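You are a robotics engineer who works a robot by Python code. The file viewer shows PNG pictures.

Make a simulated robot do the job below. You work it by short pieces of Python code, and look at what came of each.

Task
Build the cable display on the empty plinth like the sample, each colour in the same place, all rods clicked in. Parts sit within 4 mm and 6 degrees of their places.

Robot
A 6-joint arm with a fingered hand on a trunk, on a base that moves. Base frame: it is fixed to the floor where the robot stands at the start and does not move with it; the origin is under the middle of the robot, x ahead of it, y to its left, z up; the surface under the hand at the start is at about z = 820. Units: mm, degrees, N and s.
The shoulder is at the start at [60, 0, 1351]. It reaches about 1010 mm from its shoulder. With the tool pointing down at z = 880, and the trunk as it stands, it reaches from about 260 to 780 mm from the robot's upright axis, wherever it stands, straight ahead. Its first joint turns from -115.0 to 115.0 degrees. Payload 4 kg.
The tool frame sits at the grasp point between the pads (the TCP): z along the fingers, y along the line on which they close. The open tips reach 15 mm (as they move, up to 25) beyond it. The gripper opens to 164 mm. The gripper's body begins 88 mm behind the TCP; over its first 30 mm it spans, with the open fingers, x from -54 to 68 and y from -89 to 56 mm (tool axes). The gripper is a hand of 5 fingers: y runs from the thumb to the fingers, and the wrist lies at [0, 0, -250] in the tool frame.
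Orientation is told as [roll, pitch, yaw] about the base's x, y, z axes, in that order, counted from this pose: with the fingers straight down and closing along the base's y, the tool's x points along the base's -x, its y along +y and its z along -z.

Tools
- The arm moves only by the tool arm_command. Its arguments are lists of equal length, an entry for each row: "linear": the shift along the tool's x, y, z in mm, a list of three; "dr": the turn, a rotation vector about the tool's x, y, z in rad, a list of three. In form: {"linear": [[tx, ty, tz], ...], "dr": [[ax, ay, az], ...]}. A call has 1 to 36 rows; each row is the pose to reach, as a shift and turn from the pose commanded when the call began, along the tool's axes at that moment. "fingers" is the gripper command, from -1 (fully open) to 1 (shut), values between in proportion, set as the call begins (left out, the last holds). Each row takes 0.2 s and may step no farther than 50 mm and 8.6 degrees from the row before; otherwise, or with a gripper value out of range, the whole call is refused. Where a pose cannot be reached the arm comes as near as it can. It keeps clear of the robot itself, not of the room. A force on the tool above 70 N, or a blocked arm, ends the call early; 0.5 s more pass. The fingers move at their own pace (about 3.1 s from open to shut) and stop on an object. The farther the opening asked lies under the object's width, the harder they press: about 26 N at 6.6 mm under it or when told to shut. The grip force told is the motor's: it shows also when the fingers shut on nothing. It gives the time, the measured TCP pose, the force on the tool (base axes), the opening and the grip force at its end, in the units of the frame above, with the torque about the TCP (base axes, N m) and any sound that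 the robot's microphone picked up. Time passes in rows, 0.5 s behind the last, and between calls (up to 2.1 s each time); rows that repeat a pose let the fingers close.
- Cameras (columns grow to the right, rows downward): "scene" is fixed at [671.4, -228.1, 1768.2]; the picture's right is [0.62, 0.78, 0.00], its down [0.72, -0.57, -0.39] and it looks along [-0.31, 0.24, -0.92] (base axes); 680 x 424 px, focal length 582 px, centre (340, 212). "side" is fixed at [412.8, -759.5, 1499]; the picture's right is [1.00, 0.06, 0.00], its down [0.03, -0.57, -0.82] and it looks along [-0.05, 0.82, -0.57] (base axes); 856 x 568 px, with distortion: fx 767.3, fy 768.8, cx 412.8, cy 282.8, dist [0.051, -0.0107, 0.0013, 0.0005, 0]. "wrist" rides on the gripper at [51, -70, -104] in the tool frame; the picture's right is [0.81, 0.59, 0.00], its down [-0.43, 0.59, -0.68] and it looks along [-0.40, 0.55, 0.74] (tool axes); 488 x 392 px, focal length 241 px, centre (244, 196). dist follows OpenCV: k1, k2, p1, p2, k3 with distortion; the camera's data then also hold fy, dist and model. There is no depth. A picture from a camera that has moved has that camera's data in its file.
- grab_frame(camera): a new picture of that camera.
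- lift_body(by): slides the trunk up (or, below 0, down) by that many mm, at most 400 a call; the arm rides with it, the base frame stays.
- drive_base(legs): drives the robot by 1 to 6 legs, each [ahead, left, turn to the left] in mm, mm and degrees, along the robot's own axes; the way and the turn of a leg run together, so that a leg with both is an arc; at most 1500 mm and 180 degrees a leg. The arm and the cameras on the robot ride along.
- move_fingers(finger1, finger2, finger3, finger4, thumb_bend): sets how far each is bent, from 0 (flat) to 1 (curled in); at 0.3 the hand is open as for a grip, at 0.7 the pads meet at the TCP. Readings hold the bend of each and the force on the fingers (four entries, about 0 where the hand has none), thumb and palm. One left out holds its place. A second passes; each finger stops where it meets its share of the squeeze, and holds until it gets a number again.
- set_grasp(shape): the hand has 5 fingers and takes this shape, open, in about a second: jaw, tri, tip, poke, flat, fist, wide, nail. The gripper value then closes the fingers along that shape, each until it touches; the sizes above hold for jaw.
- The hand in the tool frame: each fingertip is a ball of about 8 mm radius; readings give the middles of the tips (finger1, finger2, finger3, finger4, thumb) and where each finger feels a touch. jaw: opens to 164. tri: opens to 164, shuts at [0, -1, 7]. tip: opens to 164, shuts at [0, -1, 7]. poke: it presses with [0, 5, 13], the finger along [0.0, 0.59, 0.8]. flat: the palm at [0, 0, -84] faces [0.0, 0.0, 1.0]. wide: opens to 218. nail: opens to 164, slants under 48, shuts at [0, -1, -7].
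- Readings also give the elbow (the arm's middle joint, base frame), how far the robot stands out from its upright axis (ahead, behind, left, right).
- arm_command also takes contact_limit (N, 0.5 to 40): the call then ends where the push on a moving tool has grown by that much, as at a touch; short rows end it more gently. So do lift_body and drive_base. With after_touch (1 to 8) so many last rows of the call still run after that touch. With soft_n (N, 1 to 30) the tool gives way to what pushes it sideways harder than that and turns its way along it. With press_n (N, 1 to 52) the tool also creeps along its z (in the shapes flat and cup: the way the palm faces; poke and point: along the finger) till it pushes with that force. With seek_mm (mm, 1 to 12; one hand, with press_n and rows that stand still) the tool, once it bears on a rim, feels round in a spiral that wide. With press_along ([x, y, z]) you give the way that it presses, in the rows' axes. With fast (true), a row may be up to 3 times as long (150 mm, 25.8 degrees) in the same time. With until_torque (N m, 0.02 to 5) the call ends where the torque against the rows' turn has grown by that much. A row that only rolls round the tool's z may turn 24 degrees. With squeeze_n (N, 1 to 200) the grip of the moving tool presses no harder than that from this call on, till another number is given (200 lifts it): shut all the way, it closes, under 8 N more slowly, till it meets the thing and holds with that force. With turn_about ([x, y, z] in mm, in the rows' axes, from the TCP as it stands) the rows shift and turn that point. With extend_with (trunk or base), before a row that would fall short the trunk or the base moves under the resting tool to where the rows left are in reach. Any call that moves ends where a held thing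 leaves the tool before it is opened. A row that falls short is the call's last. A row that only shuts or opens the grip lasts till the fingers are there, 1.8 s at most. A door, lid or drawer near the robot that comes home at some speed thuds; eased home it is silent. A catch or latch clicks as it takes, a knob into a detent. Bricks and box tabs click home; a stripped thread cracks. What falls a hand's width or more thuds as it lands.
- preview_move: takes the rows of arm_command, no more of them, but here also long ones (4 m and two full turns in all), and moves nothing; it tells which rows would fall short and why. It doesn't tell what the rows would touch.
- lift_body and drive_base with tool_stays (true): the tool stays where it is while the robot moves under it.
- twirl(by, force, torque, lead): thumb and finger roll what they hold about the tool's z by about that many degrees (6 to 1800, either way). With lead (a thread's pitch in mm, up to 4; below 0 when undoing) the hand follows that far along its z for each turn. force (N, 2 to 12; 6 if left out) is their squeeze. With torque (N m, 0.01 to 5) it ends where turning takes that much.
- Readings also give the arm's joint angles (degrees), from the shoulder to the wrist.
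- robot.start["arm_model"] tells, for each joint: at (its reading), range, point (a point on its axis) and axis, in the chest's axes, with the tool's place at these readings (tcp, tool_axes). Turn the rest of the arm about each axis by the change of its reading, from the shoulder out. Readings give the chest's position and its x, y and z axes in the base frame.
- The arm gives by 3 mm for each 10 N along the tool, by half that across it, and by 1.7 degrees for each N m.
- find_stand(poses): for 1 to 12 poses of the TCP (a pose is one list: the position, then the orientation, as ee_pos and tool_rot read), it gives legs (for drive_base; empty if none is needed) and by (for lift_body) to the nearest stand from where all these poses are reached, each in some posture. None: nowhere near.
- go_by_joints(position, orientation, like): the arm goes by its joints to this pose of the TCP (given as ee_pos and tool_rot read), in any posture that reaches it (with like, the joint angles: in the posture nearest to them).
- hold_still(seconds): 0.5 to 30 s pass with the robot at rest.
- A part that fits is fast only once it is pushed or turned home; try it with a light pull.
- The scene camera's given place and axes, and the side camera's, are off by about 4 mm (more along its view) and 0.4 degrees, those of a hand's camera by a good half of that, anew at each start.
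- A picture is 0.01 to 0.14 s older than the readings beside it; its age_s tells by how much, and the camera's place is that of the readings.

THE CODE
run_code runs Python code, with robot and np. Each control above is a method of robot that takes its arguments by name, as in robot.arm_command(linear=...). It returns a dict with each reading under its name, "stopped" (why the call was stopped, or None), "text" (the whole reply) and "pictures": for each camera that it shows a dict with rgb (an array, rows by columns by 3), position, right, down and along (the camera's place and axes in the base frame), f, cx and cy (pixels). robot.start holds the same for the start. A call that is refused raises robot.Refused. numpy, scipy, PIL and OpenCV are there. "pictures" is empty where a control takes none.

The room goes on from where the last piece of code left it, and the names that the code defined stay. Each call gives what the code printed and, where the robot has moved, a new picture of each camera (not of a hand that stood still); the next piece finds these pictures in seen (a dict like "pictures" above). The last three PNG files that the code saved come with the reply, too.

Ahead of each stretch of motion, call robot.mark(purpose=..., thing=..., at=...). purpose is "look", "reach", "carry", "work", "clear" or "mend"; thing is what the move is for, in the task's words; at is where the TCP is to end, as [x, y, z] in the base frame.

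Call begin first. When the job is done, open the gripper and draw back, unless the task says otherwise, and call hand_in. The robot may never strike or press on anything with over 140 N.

Request:
begin()

```text
The code runs in /workdir/runs/start0.
t: 0.0
ee_pos: [343.1, -350.0, 1103.8]
tool_rot: [0.0, -0.1, 0.0]
ft_force: [-0.1, 1.2, -0.8]
moment: [0.02, 0.01, -0.02]
grip_width: 164.1
gripper_force: 0.1
shape: jaw
bend: [0.3, 0.3, 0.3, 0.3, 0.3]
finger forces: [0.0, 0.1, 0.0, 0.0, 0.1, 0.0]
fingertips: [[85.2, -28.5, 6.9], [53.7, 73.6, 7.0], [-52.8, 73.0, 7.5], [-84.9, -28.2, 6.6], [-0.1, -89.6, 7.2]]
joint angles: [51.1, 23.8, 0.0, 120.0, 0.0, 36.2, -141.1]
elbow: [169.8, -137.6, 1661.6]
trunk travel left (down, up): [-879.0, 111.0]
robot x, y, heading: [-1.6, -0.3, -0.3]
stands out: [439.0, 310.0, 308.0, 448.0]
chest position: [0.9, -1.1, 1350.6]
chest axes: [[1.0, 0.0, -0.0007], [0.0, 1.0, 0.0005], [0.0007, -0.0005, 1.0]]
at 0 s; pictures: scene, wrist, side
```

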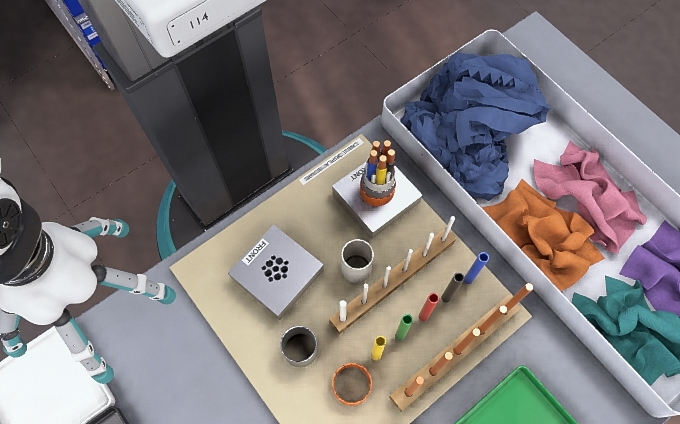

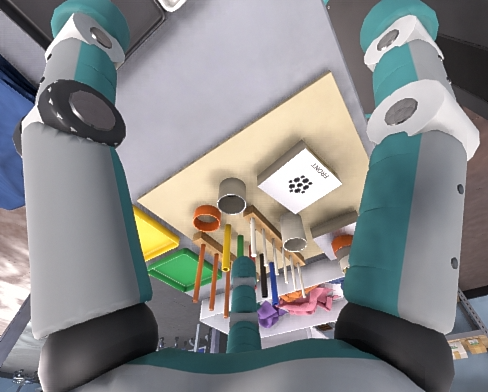

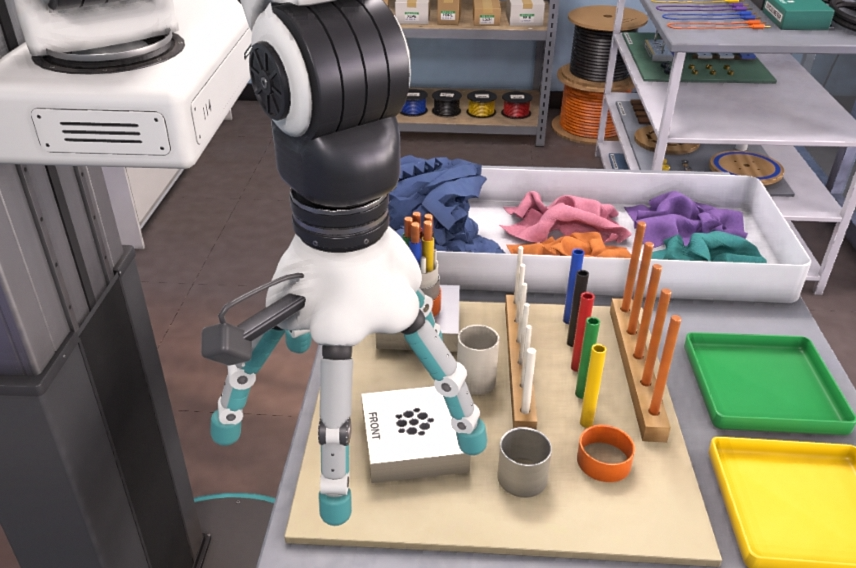

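```python
from PIL import Image
import cv2, json
print(robot.start.keys())
for k,v in robot.start.items():
    if k not in ('pictures',):
        print(k, v)
P0 = robot.start['pictures']
for k,p in P0.items():
    print(k, {kk:(vv if kk!='rgb' else vv.shape) for kk,vv in p.items()})
def crop(p, x0,y0,x1,y1,s,name):
    im = Image.fromarray(p['rgb'] if isinstance(p,dict) else p).crop((x0,y0,x1,y1)).resize((int((x1-x0)*s),int((y1-y0)*s)),Image.LANCZOS)
    im.save(name)
crop(P0['scene'],280,120,440,250,7,'a.png')
crop(P0['scene'],210,200,400,424,5,'b.png')
crop(P0['side'],340,190,700,520,3.5,'c.png')
```

```text
dict_keys(['stopped', 'text', 't', 'ee_pos', 'tool_rot', 'ft_force', 'moment', 'grip_width', 'gripper_force', 'shape', 'bend', 'finger forces', 'fingertips', 'joint angles', 'elbow', 'trunk travel left (down, up)', 'robot x, y, heading', 'stands out', 'chest position', 'chest axes', 'pictures', 'arm_model'])
stopped None
text t: 0.0
ee_pos: [343.1, -350.0, 1103.8]
tool_rot: [0.0, -0.1, 0.0]
ft_force: [-0.1, 1.2, -0.8]
moment: [0.02, 0.01, -0.02]
grip_width: 164.1
gripper_force: 0.1
shape: jaw
bend: [0.3, 0.3, 0.3, 0.3, 0.3]
finger forces: [0.0, 0.1, 0.0, 0.0, 0.1, 0.0]
fingertips: [[85.2, -28.5, 6.9], [53.7, 73.6, 7.0], [-52.8, 73.0, 7.5], [-84.9, -28.2, 6.6], [-0.1, -89.6, 7.2]]
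joint angles: [51.1, 23.8, 0.0, 120.0, 0.0, 36.2, -141.1]
elbow: [169.8, -137.6, 1661.6]
trunk travel left (down, up): [-879.0, 111.0]
robot x, y, heading: [-1.6, -0.3, -0.3]
stands out: [439.0, 310.0, 308.0, 448.0]
chest position: [0.9, -1.1, 1350.6]
chest axes: [[1.0, 0.0, -0.0007], [0.0, 1.0, 0.0005], [0.0007, -0.0005, 1.0]]
t 0.0
ee_pos [343.1, -350.0, 1103.8]
tool_rot [0.0, -0.1, 0.0]
ft_force [-0.1, 1.2, -0.8]
moment [0.02, 0.01, -0.02]
grip_width 164.1
gripper_force 0.1
shape jaw
bend [0.3, 0.3, 0.3, 0.3, 0.3]
finger forces [0.0, 0.1, 0.0, 0.0, 0.1, 0.0]
fingertips [[85.2, -28.5, 6.9], [53.7, 73.6, 7.0], [-52.8, 73.0, 7.5], [-84.9, -28.2, 6.6], [-0.1, -89.6, 7.2]]
joint angles [51.1, 23.8, 0.0, 120.0, 0.0, 36.2, -141.1]
elbow [169.8, -137.6, 1661.6]
trunk travel left (down, up) [-879.0, 111.0]
robot x, y, heading [-1.6, -0.3, -0.3]
stands out [439.0, 310.0, 308.0, 448.0]
chest position [0.9, -1.1, 1350.6]
chest axes [[1.0, 0.0, -0.0007], [0.0, 1.0, 0.0005], [0.0007, -0.0005, 1.0]]
arm_model {'at': [51.09, 23.78, 0.0, 119.98, -0.01, 36.24, -141.09], 'range': [[-112.0, 112.0], [-18.0, 155.0], [0.0, 0.0], [2.0, 147.0], [-164.0, 164.0], [-81.0, 81.0], [-172.0, 172.0]], 'point': [[59.1, 0.6, -99.6], [59.0, 0.6, 0.4], [85.8, -32.5, 97.3], [170.5, -137.6, 307.6], [238.4, -221.6, 226.4], [340.6, -348.2, 4.8], [340.6, -348.2, -65.2]], 'axis': [[0.0007, -0.0005, -1.0], [0.7781, 0.6281, 0.0003], [0.0, 0.0, 0.0], [0.7781, 0.6281, 0.0003], [0.3719, -0.4604, -0.8061], [0.7781, 0.6282, 0.0002], [0.0006, -0.0005, -1.0]], 'slides': [False, False, False, False, False, False, False], 'tcp': [340.8, -348.3, -245.2], 'tool_axes': [[-1.0, -0.0001, -0.0006], [-0.0001, 1.0, -0.0005], [0.0006, -0.0005, -1.0]]}
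scene {'position': array([ 671.4, -228.1, 1768.2]), 'right': array([0.6209, 0.7839, 0.    ]), 'down': array([ 0.7221, -0.5719, -0.3892]), 'along': array([-0.3051,  0.2416, -0.9212]), 'f': 582.5, 'cx': 340.0, 'cy': 212.0, 'age_s': 0.027, 'rgb': (424, 680, 3)}
wrist {'position': array([ 290.5, -419.4, 1208.5]), 'right': array([-0.8096,  0.5869,  0.0021]), 'down': array([0.4329, 0.5948, 0.6773]), 'along': array([ 0.3963,  0.5493, -0.7357]), 'f': 240.7, 'cx': 244.0, 'cy': 196.0, 'age_s': 0.02, 'rgb': (392, 488, 3)}
side {'position': array([ 412.8, -759.5, 1499. ]), 'right': array([0.9984, 0.0572, 0.    ]), 'down': array([ 0.0327, -0.5718, -0.8197]), 'along': array([-0.0468,  0.8184, -0.5727]), 'f': 767.3, 'cx': 412.8, 'cy': 282.8, 'fy': 768.8, 'dist': array([ 0.051 , -0.0107,  0.0013,  0.0005,  0.    ]), 'model': 'radial', 'age_s': 0.027, 'rgb': (568, 856, 3)}
at 0 s; pictures: a.png, b.png, c.png
```

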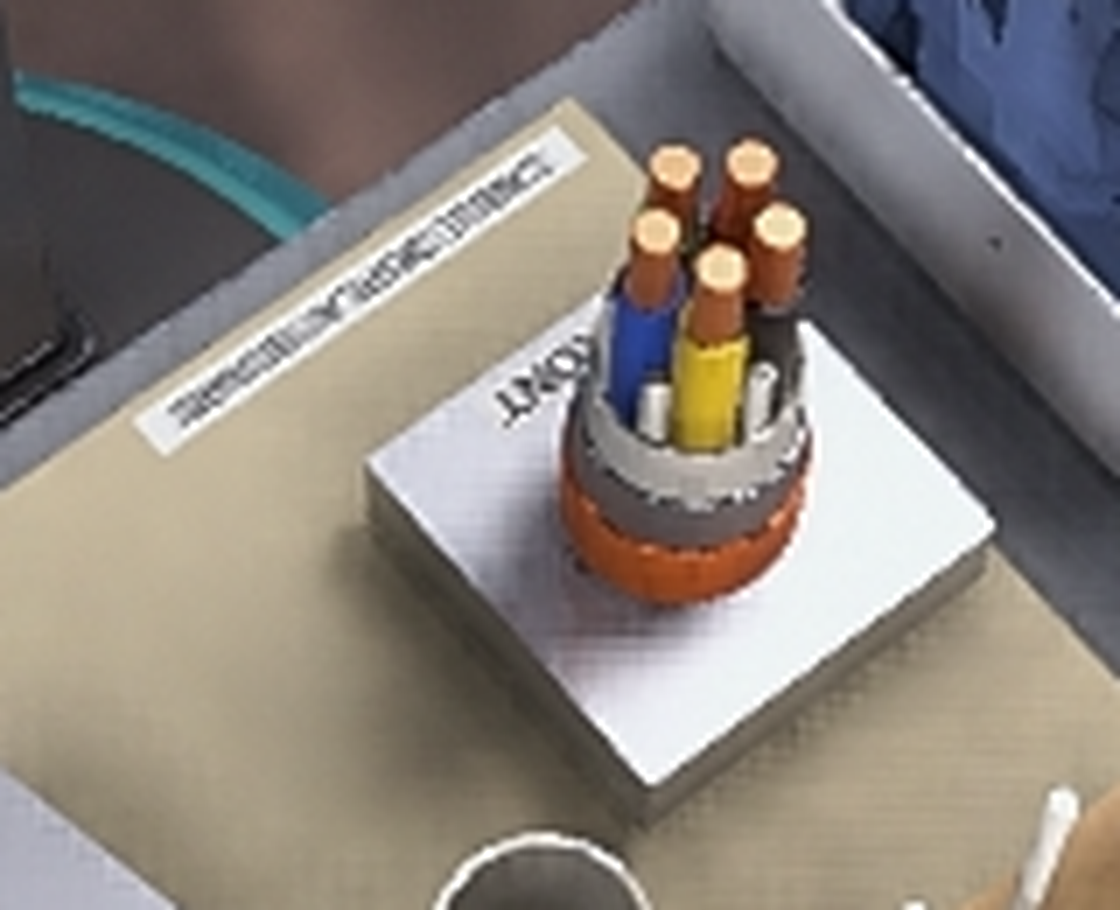

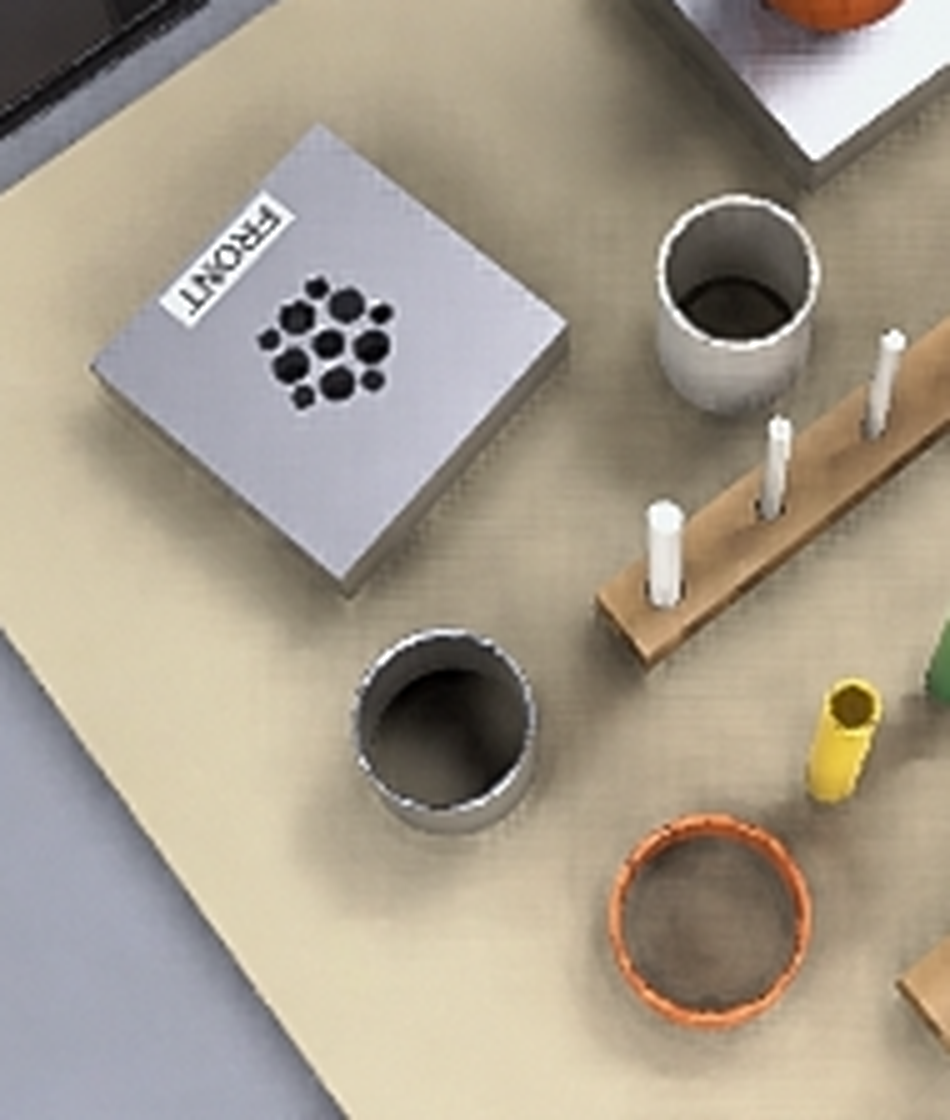

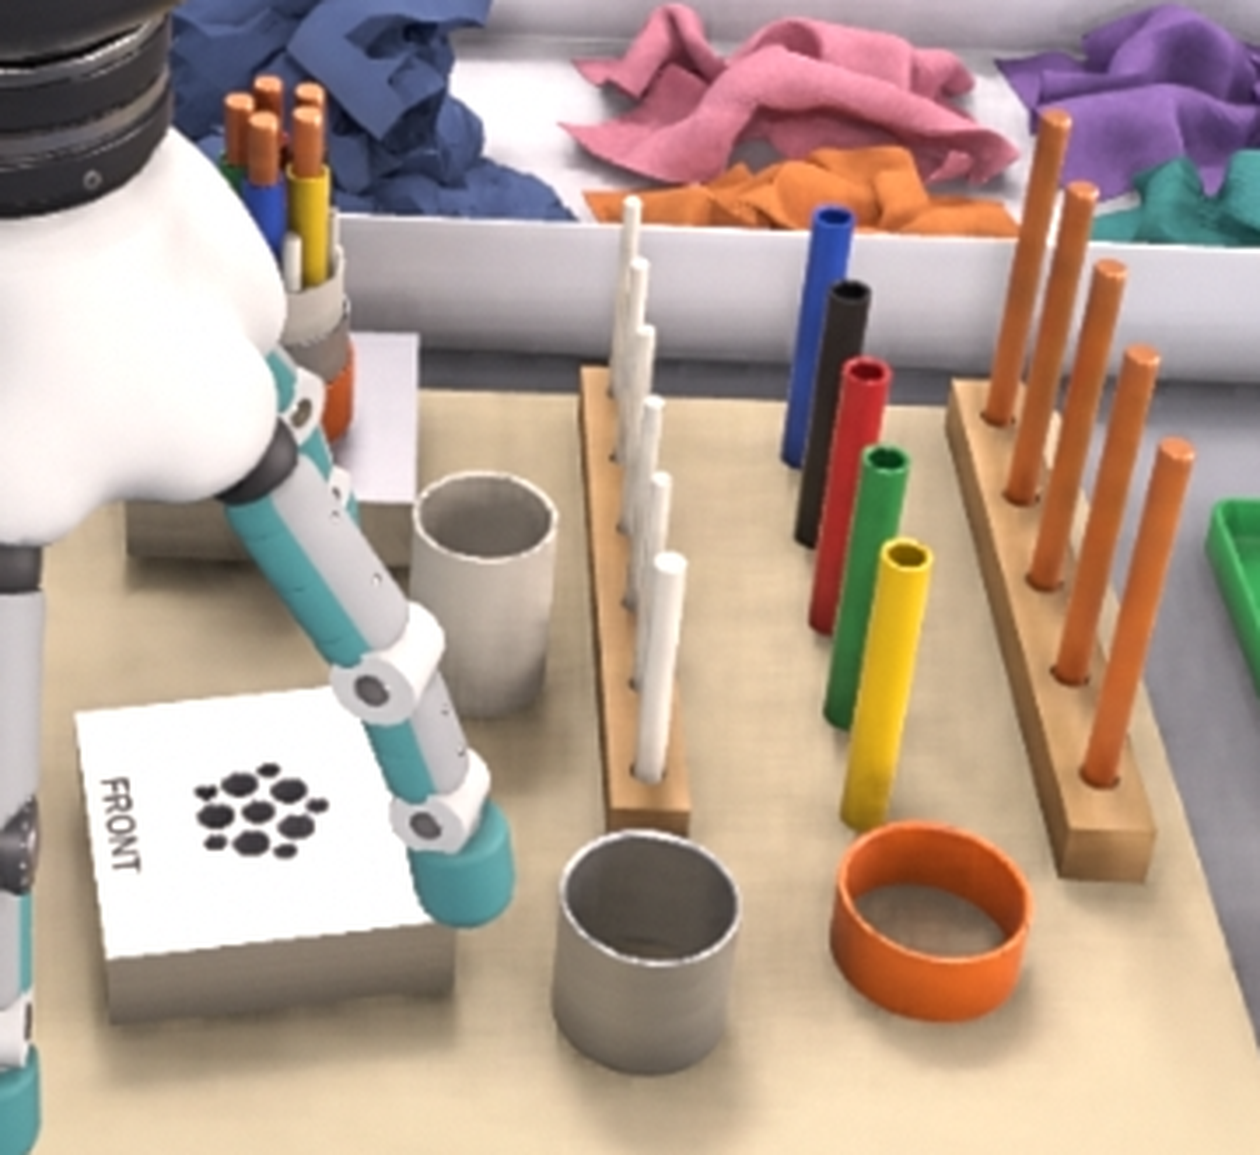

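```python
crop(P0['wrist'],170,130,370,340,6,'a.png')
crop(P0['scene'],320,200,550,424,5,'b.png')
crop(P0['side'],390,200,470,360,8,'c.png')
```

```text
at 0 s; pictures: a.png, b.png, c.png
```

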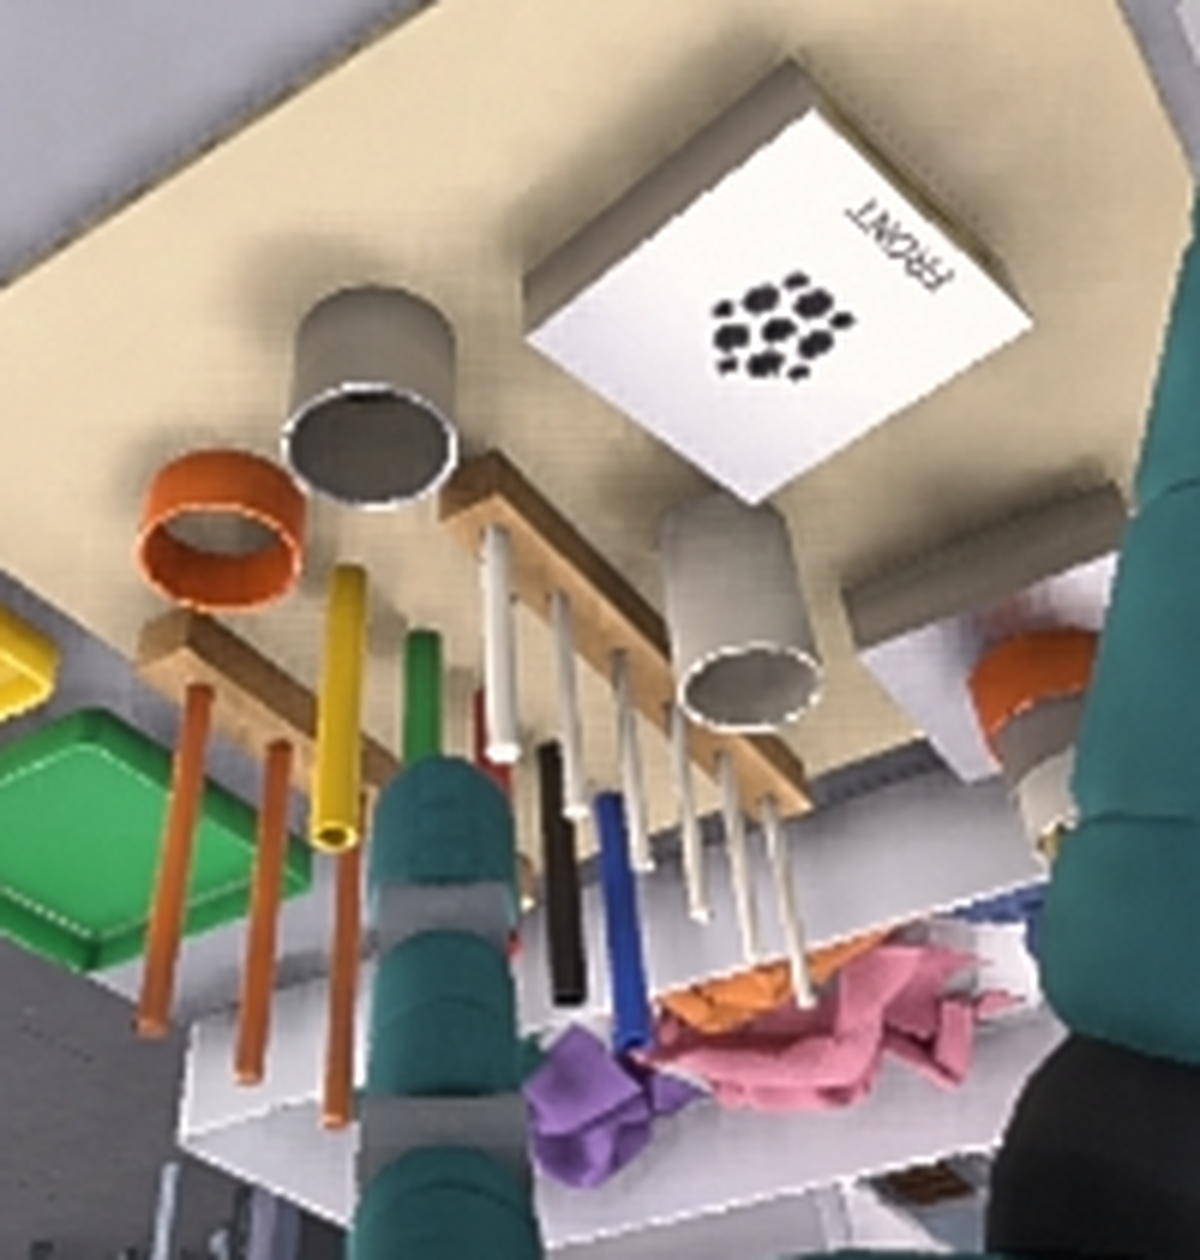

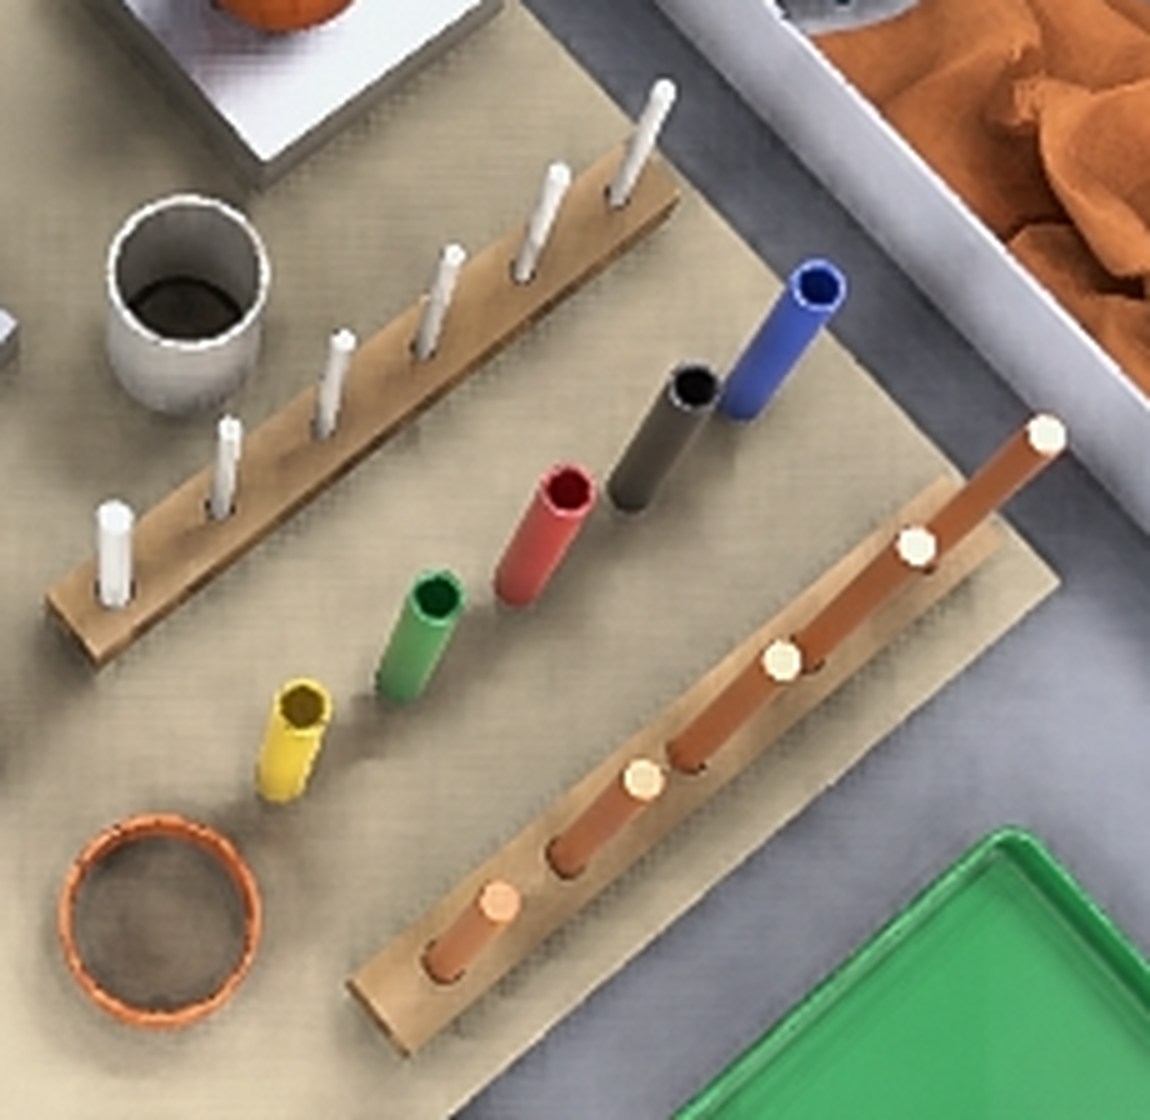

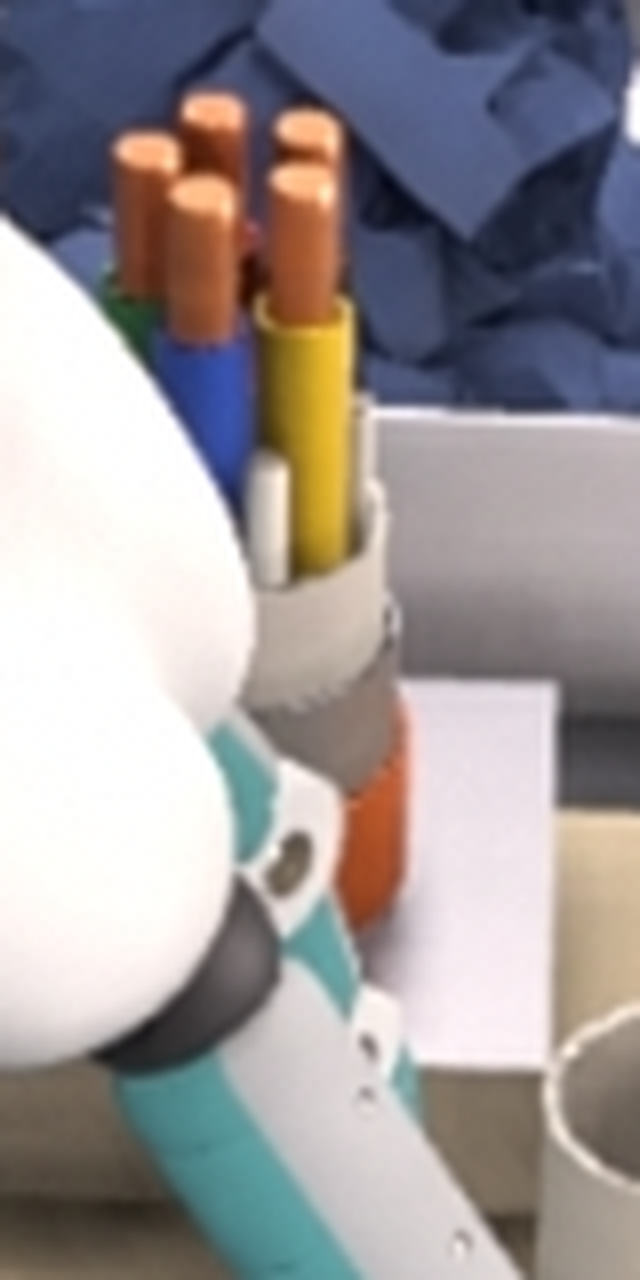

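```python
from scipy.spatial.transform import Rotation as Rot
from scipy.optimize import least_squares
np.set_printoptions(precision=2,suppress=True,linewidth=150)
def camR(p):
    R=np.array([p['right'],p['down'],p['along']],float)
    U,S,Vt=np.linalg.svd(R); return U@Vt
def mkcam(p,d=None):
    R=camR(p); C=np.array(p['position'],float)
    if d is not None:
        C=C+R.T@d[:3]; R=Rot.from_rotvec(np.radians(d[3:6])).as_matrix()@R
    return dict(R=R,C=C,fx=p['f'],fy=p.get('fy',p['f']),cx=p['cx'],cy=p['cy'],dist=p.get('dist',None))
def proj(c,X):
    X=np.asarray(X,float); q=(X-c['C'])@c['R'].T
    x=q[...,0]/q[...,2]; y=q[...,1]/q[...,2]
    if c['dist'] is not None:
        k1,k2,p1,p2,k3=c['dist']; r2=x*x+y*y; g=1+k1*r2+k2*r2*r2+k3*r2**3
        x,y=x*g+2*p1*x*y+p2*(r2+2*x*x), y*g+p1*(r2+2*y*y)+2*p2*x*y
    return np.stack([c['fx']*x+c['cx'],c['fy']*y+c['cy']],-1)
def ray(c,uv):
    x=(uv[0]-c['cx'])/c['fx']; y=(uv[1]-c['cy'])/c['fy']
    if c['dist'] is not None:
        k1,k2,p1,p2,k3=c['dist']; x0,y0=x,y
        for _ in range(10):
            r2=x*x+y*y; g=1+k1*r2+k2*r2*r2+k3*r2**3
            x=(x0-(2*p1*x*y+p2*(r2+2*x*x)))/g; y=(y0-(p1*(r2+2*y*y)+2*p2*x*y))/g
    d=c['R'].T@np.array([x,y,1.]); return d/np.linalg.norm(d)
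def onz(c,uv,z):
    d=ray(c,uv); return c['C']+d*(z-c['C'][2])/d[2]
def tri(obs):
    A=np.zeros((3,3)); b=np.zeros(3)
    for c,uv in obs:
        d=ray(c,uv); M=np.eye(3)-np.outer(d,d); A+=M; b+=M@c['C']
    return np.linalg.solve(A,b)
sb=lambda u,v:(210+u/5,200+v/5)
sb2=lambda u,v:(320+u/5,200+v/5)
sa=lambda u,v:(280+u/7,120+v/7)
sd=lambda u,v:(340+u/3.5,190+v/3.5)
sd2=lambda u,v:(390+u/8,200+v/8)
wr=lambda u,v:(170+u/6,130+v/6)
O={
'A':dict(scene=sb(320,122),side=sd(76,713),wrist=wr(1033,323)),
'B':dict(scene=sb(567,322),wrist=wr(753,504)),
'C':dict(scene=sb(343,580),wrist=wr(526,339)),
'D':dict(scene=sb(90,368),side=sd(107,957),wrist=wr(814,107)),
'h0':dict(scene=sb(329,344),side=sd(258,811),wrist=wr(778,329)),
'H1':dict(scene=sb(297,317),side=sd(215,816),wrist=wr(813,303)),
'H2':dict(scene=sb(346,304),side=sd(240,784),wrist=wr(816,343)),
'H3':dict(scene=sb(372,346),side=sd(288,790),wrist=wr(765,363)),
'H4':dict(scene=sb(337,383),side=sd(297,825),wrist=wr(731,337)),
'H5':dict(scene=sb(290,367),side=sd(251,843),wrist=wr(761,299)),
'h1':dict(scene=sb(317,287),side=sd(205,792),wrist=wr(843,320)),
'h2':dict(scene=sb(382,313),side=sd(268,770),wrist=wr(798,373)),
'h3':dict(scene=sb(373,380),side=sd(317,805),wrist=wr(728,365)),
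'h4':dict(scene=sb(303,397),side=sd(285,851),wrist=wr(722,309)),
'h5':dict(scene=sb(269,340),side=sd(215,843),wrist=wr(796,280)),
'w0':dict(scene=sb2(115,514),side=sd(670,564),wrist=wr(504,750)),
'w1':dict(scene=sb2(230,427),side=sd(661,479),wrist=wr(577,811)),
'w2':dict(scene=sb2(343,339),side=sd(653,402),wrist=wr(644,866)),
'w3':dict(scene=sb2(454,255),side=sd(646,330),wrist=wr(701,916)),
'w4':dict(scene=sb2(559,173),side=sd(639,263),wrist=wr(755,962)),
'w5':dict(scene=sb2(665,90),side=sd(632,202),wrist=wr(806,1003)),
'yellow':dict(scene=sb2(304,705),side=sd(907,553),wrist=wr(335,835)),
'green':dict(scene=sb2(438,596),side=sd(886,458)),
'red':dict(scene=sb2(569,488),side=sd(867,370)),
'black':dict(scene=sb2(695,385),side=sd(850,291),wrist=wr(569,998)),
'blue':dict(scene=sb2(818,285),side=sd(833,216),wrist=wr(632,1043)),
'c1':dict(scene=sb2(500,901),side=sd(1176,449),wrist=wr(152,1028)),
'c2':dict(scene=sb2(643,778),side=sd(1142,355),wrist=wr(248,1077)),
'c3':dict(scene=sb2(782,660),side=sd(1109,269),wrist=wr(336,1121)),
'c4':dict(scene=sb2(916,546),side=sd(1081,190)),
'c5':dict(scene=sb2(1046,434),side=sd(1055,119)),
'Rw':dict(scene=sb(739,271),side=sd(485,515),wrist=wr(750,687)),
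'Rg':dict(scene=sb(446,719),side=sd(650,897),wrist=wr(370,446)),
'Ro':dict(scene=sb(711,920),side=sd(933,890),wrist=wr(220,558)),
'Sg':dict(scene=sa(675,167),side=sd2(147,150)),
'Sr':dict(scene=sa(751,162),side=sd2(213,110)),
'Sk':dict(scene=sa(779,227),side=sd2(308,129)),
'Sy':dict(scene=sa(720,268),side=sd2(302,181)),
'Sb':dict(scene=sa(656,230),side=sd2(201,195)),
'SB':dict(scene=sa(995,523),side=sd2(557,682)),
'SC':dict(scene=sa(652,787),side=sd2(550,1068),wrist=wr(858,652)),
'rw1':dict(scene=sb2(47,597),side=sd(610,808),wrist=wr(497,492)),
'rw2':dict(scene=sb2(97,657),side=sd(689,811),wrist=wr(441,520)),
'rc1':dict(scene=sb2(347,985),side=sd(1069,829),wrist=wr(184,648)),
'rc2':dict(scene=sb2(410,1053),side=sd(1156,831),wrist=wr(137,664)),
'mat1':dict(scene=(170.3,268.3),side=(285.5,538),wrist=(331,72)),
}
names=list(O)
def ba(O):
    cams0={k:mkcam(P0[k]) for k in P0}
    X0=np.array([tri([(cams0[k],uv) for k,uv in O[n].items()]) for n in names])
    sig={'scene':[3,3,5,.3,.3,.3],'side':[3,3,5,.3,.3,.3],'wrist':[1.7,1.7,2.5,.2,.2,.2]}
    ks=['scene','side','wrist']
    def res(x):
        r=[]; cams={}
        for i,k in enumerate(ks):
            d=x[6*i:6*i+6]; cams[k]=mkcam(P0[k],d); r+=list(d/np.array(sig[k]))
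        X=x[18:].reshape(-1,3)
        for n,Xn in zip(names,X):
            for k,uv in O[n].items(): r+=list((proj(cams[k],Xn)-uv)/0.35)
        return np.array(r)
    s=least_squares(res,np.r_[np.zeros(18),X0.ravel()],loss='soft_l1')
    D={k:s.x[6*i:6*i+6] for i,k in enumerate(ks)}
    X=s.x[18:].reshape(-1,3)
    return D,dict(zip(names,X)),X0
DC,X,X0=ba(O)
print(DC)
cams={k:mkcam(P0[k],DC[k]) for k in P0}
for i,n in enumerate(names):
    print(n,X[n],X0[i],[np.round(proj(cams[k],X[n])-uv,1).tolist() for k,uv in O[n].items()])
```

```text
{'scene': array([ 0.36, -0.44, -0.05, -0.7 ,  0.05, -0.2 ]), 'side': array([-0.76, -0.82,  0.81, -0.17,  0.07, -0.08]), 'wrist': array([-0.46, -0.25,  0.13,  0.04,  0.08,  0.19])}
A [310.86 -84.06 866.89] [314.77 -88.26 866.35] [[0.0, 0.1], [0.0, -0.1], [0.0, -0.1]]
B [418.19 -62.79 868.19] [422.54 -65.68 866.27] [[-0.0, -0.0], [-0.0, -0.0]]
C [ 440.93 -169.51  866.72] [ 445.64 -171.41  862.72] [[0.0, -0.1], [-0.1, -0.0]]
D [ 332.55 -191.73  866.62] [ 336.31 -194.9   864.03] [[-0.0, -1.0], [-0.1, 0.3], [-0.3, 0.6]]
h0 [ 375.58 -127.44  867.18] [ 379.23 -130.32  864.97] [[-0.0, -0.1], [0.0, 0.1], [0.0, 0.1]]
H1 [ 361.79 -130.33  867.12] [ 365.54 -133.4   865.16] [[-0.1, 0.1], [0.1, 0.0], [0.3, 0.0]]
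H2 [ 368.64 -115.31  867.18] [ 372.19 -118.34  865.22] [[0.1, 0.3], [-0.2, 0.0], [0.0, 0.2]]
H3 [ 384.96 -117.08  867.04] [ 388.67 -119.97  864.9 ] [[-0.0, 0.1], [0.1, 0.0], [0.2, 0.0]]
H4 [ 388.49 -133.45  867.76] [ 392.12 -136.14  865.37] [[0.0, 0.2], [-0.1, 0.0], [0.1, 0.1]]
H5 [ 374.14 -141.87  867.45] [ 377.81 -144.66  865.28] [[-0.0, -0.1], [0.0, -0.0], [-0.1, -0.1]]
h1 [ 357.57 -119.13  866.83] [ 361.25 -122.32  865.18] [[0.0, 0.1], [-0.0, -0.1], [0.1, -0.1]]
h2 [ 377.98 -107.92  867.07] [ 381.78 -111.01  865.44] [[-0.0, 0.1], [0.2, -0.1], [0.2, -0.3]]
h3 [ 394.7  -123.72  867.47] [ 398.38 -126.43  865.19] [[0.0, 0.1], [-0.0, -0.0], [0.1, -0.0]]
h4 [ 385.24 -144.73  867.39] [ 388.95 -147.4   864.98] [[-0.0, 0.2], [0.0, -0.0], [0.2, 0.0]]
h5 [ 362.42 -141.84  866.82] [ 366.08 -144.76  864.87] [[0.0, 0.0], [-0.0, -0.1], [-0.1, -0.1]]
w0 [504.82 -91.55 948.24] [508.29 -93.52 946.01] [[0.1, 0.6], [-0.1, -0.3], [0.1, -0.2]]
w1 [504.92 -48.85 948.89] [508.37 -51.16 946.85] [[0.0, 0.0], [-0.0, -0.1], [-0.1, -0.2]]
w2 [505.    -5.69 948.84] [508.3   -8.27 947.09] [[0.0, 0.0], [-0.1, -0.2], [-0.2, -0.3]]
w3 [505.53  37.11 949.12] [508.87  34.11 947.58] [[-0.1, -0.1], [0.2, -0.1], [0.1, -0.2]]
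w4 [505.59  78.96 950.07] [508.84  75.65 948.62] [[-0.1, -0.2], [0.2, -0.0], [0.0, -0.2]]
w5 [505.55 122.72 949.32] [508.77 118.95 948.22] [[-0.1, -0.1], [0.2, -0.1], [0.1, -0.3]]
yellow [580.   -83.91 949.56] [583.85 -85.32 946.53] [[0.1, -0.0], [-0.2, 0.1], [-0.2, 0.2]]
green [580.19 -34.51 949.8 ] [585.4  -38.87 947.69] [[0.0, 0.0], [-0.0, -0.0]]
red [580.24  15.58 949.95] [585.36  11.18 947.71] [[0.1, 0.2], [-0.1, -0.1]]
black [580.43  65.16 949.66] [583.84  62.94 947.44] [[0.1, 0.3], [-0.2, -0.0], [0.0, 0.1]]
blue [580.38 114.72 950.3 ] [583.82 112.01 948.24] [[0.0, 0.1], [0.0, 0.1], [0.3, 0.2]]
c1 [654.82 -84.95 995.51] [658.87 -85.98 992.89] [[0.1, -0.0], [-0.1, -0.1], [-0.3, -0.1]]
c2 [655.02 -35.13 995.37] [658.91 -36.39 992.86] [[0.1, 0.2], [-0.2, -0.1], [-0.1, 0.0]]
c3 [655.    14.99 995.09] [658.76  13.51 992.66] [[-0.0, -0.1], [0.1, 0.1], [0.0, 0.1]]
c4 [655.2   64.54 995.61] [660.06  60.72 993.26] [[-0.0, -0.1], [0.1, 0.0]]
c5 [655.33 114.66 995.17] [660.1  110.81 992.67] [[0.0, 0.0], [-0.0, -0.0]]
Rw [449.22 -17.23 905.33] [452.66 -20.19 903.17] [[0.0, 0.1], [-0.1, 0.1], [0.2, 0.3]]
Rg [ 498.81 -171.52  881.8 ] [ 503.04 -173.26  878.11] [[-0.1, 0.1], [0.0, 0.1], [0.4, 0.2]]
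Ro [ 591.79 -143.37  861.2 ] [ 596.7  -144.62  857.04] [[-0.1, -0.5], [0.3, 0.1], [0.0, -0.0]]
Sg [ 356.74   90.85 1007.53] [ 361.94   84.86 1005.04] [[-0.1, -0.2], [0.1, 0.1]]
Sr [ 366.37  104.2  1007.66] [ 371.48   98.25 1005.16] [[0.0, 0.0], [-0.0, -0.0]]
Sk [ 382.06   98.56 1007.77] [ 387.13   92.74 1005.28] [[-0.0, -0.1], [0.1, 0.0]]
Sy [ 381.75   82.38 1007.61] [ 386.84   76.62 1005.15] [[-0.0, -0.1], [0.1, 0.0]]
Sb [ 366.02   77.85 1007.2 ] [ 371.18   71.99 1004.75] [[-0.0, -0.1], [0.1, 0.0]]
SB [425.69 145.04 869.27] [431.33 138.95 866.94] [[0.1, 0.4], [-0.2, -0.1]]
SC [425.5   36.41 867.34] [428.88  32.94 865.56] [[0.1, -0.0], [-0.2, 0.1], [-0.2, 0.2]]
rw1 [ 492.27 -109.17  857.04] [ 496.38 -111.15  853.74] [[-0.2, -0.5], [0.6, 0.1], [0.2, -0.0]]
rw2 [ 517.62 -108.76  856.84] [ 521.72 -110.4   853.22] [[0.0, -0.1], [-0.0, 0.1], [-0.1, 0.1]]
rc1 [ 640.64 -111.14  858.89] [ 645.76 -112.18  855.21] [[-0.0, -0.8], [0.2, -0.1], [-0.3, -0.4]]
rc2 [ 668.17 -109.54  857.83] [ 673.39 -110.    851.79] [[0.2, 0.1], [-0.5, 0.2], [-0.4, 1.0]]
mat1 [ 250.52 -261.66  828.96] [ 254.46 -264.9   827.08] [[0.0, -0.5], [-0.0, 0.0], [-0.4, -0.0]]
at 0 s; pictures: none, as the robot has not moved
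```

```python
from PIL import ImageDraw
R0=np.array([[-1,0,0],[0,1,0],[0,0,-1.]])
def rotm(rpy): return Rot.from_euler('xyz',rpy,degrees=True).as_matrix()@R0
def rpy_of(R): return Rot.from_matrix(R@R0.T).as_euler('xyz',degrees=True)
def circ(c,r,n=48,ax=None):
    t=np.linspace(0,2*np.pi,n+1)
    if ax is None: e1=np.array([1.,0,0]); e2=np.array([0,1.,0])
    else:
        ax=np.array(ax,float)/np.linalg.norm(ax); e1=np.cross(ax,[0.3,1,0.1]); e1/=np.linalg.norm(e1); e2=np.cross(ax,e1)
    return np.array(c)+r*(np.outer(np.cos(t),e1)+np.outer(np.sin(t),e2))
def view(p,c,box,s,curves=[],name=None,gain=1.0,gamma=1.0,pts=[]):
    x0,y0,x1,y1=[int(round(b)) for b in box]
    a=p['rgb']
    if gain!=1 or gamma!=1: a=(np.clip((a/255.)**gamma*gain,0,1)*255).astype(np.uint8)
    im=Image.fromarray(a).crop((x0,y0,x1,y1)).resize((int((x1-x0)*s),int((y1-y0)*s)),Image.BICUBIC)
    d=ImageDraw.Draw(im)
    for cu in curves:
        col=(0,255,255)
        if isinstance(cu,tuple): cu,col=cu
        uv=(proj(c,cu)-[x0,y0])*s
        d.line([tuple(q) for q in uv],fill=col,width=1)
    for q in pts:
        u,v=(np.array(q)-[x0,y0])*s
        d.ellipse([u-1.5,v-1.5,u+1.5,v+1.5],fill=(255,0,255))
    if name: im.save(name)
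    return im
def hcat(ims,name):
    W=sum(i.width for i in ims); H=max(i.height for i in ims)
    o=Image.new('RGB',(W,H)); x=0
    for i in ims: o.paste(i,(x,0)); x+=i.width
    o.save(name)
st=robot.start
Rt=rotm(st['tool_rot']); tp=np.array(st['ee_pos'])
tips=[tp+Rt@np.array(t) for t in st['fingertips']]
cs=cams['side']
view(P0['side'],cs,(190,290,510,540),4,[circ(t,8,ax=t-cs['C']) for t in tips],'a.png')
cu=[]
for n,r in [('yellow',7.7),('green',7.7),('Rw',26),('Rg',29),('Ro',32)]:
    cu.append(circ(X[n],r))
    for z,col in [(826,(255,0,0)),(832,(0,255,0))]:
        cu.append((circ([X[n][0],X[n][1],z],r),col))
view(P0['side'],cs,(440,310,680,510),5,cu,'b.png')
```

```text
at 0 s; pictures: a.png, b.png
```

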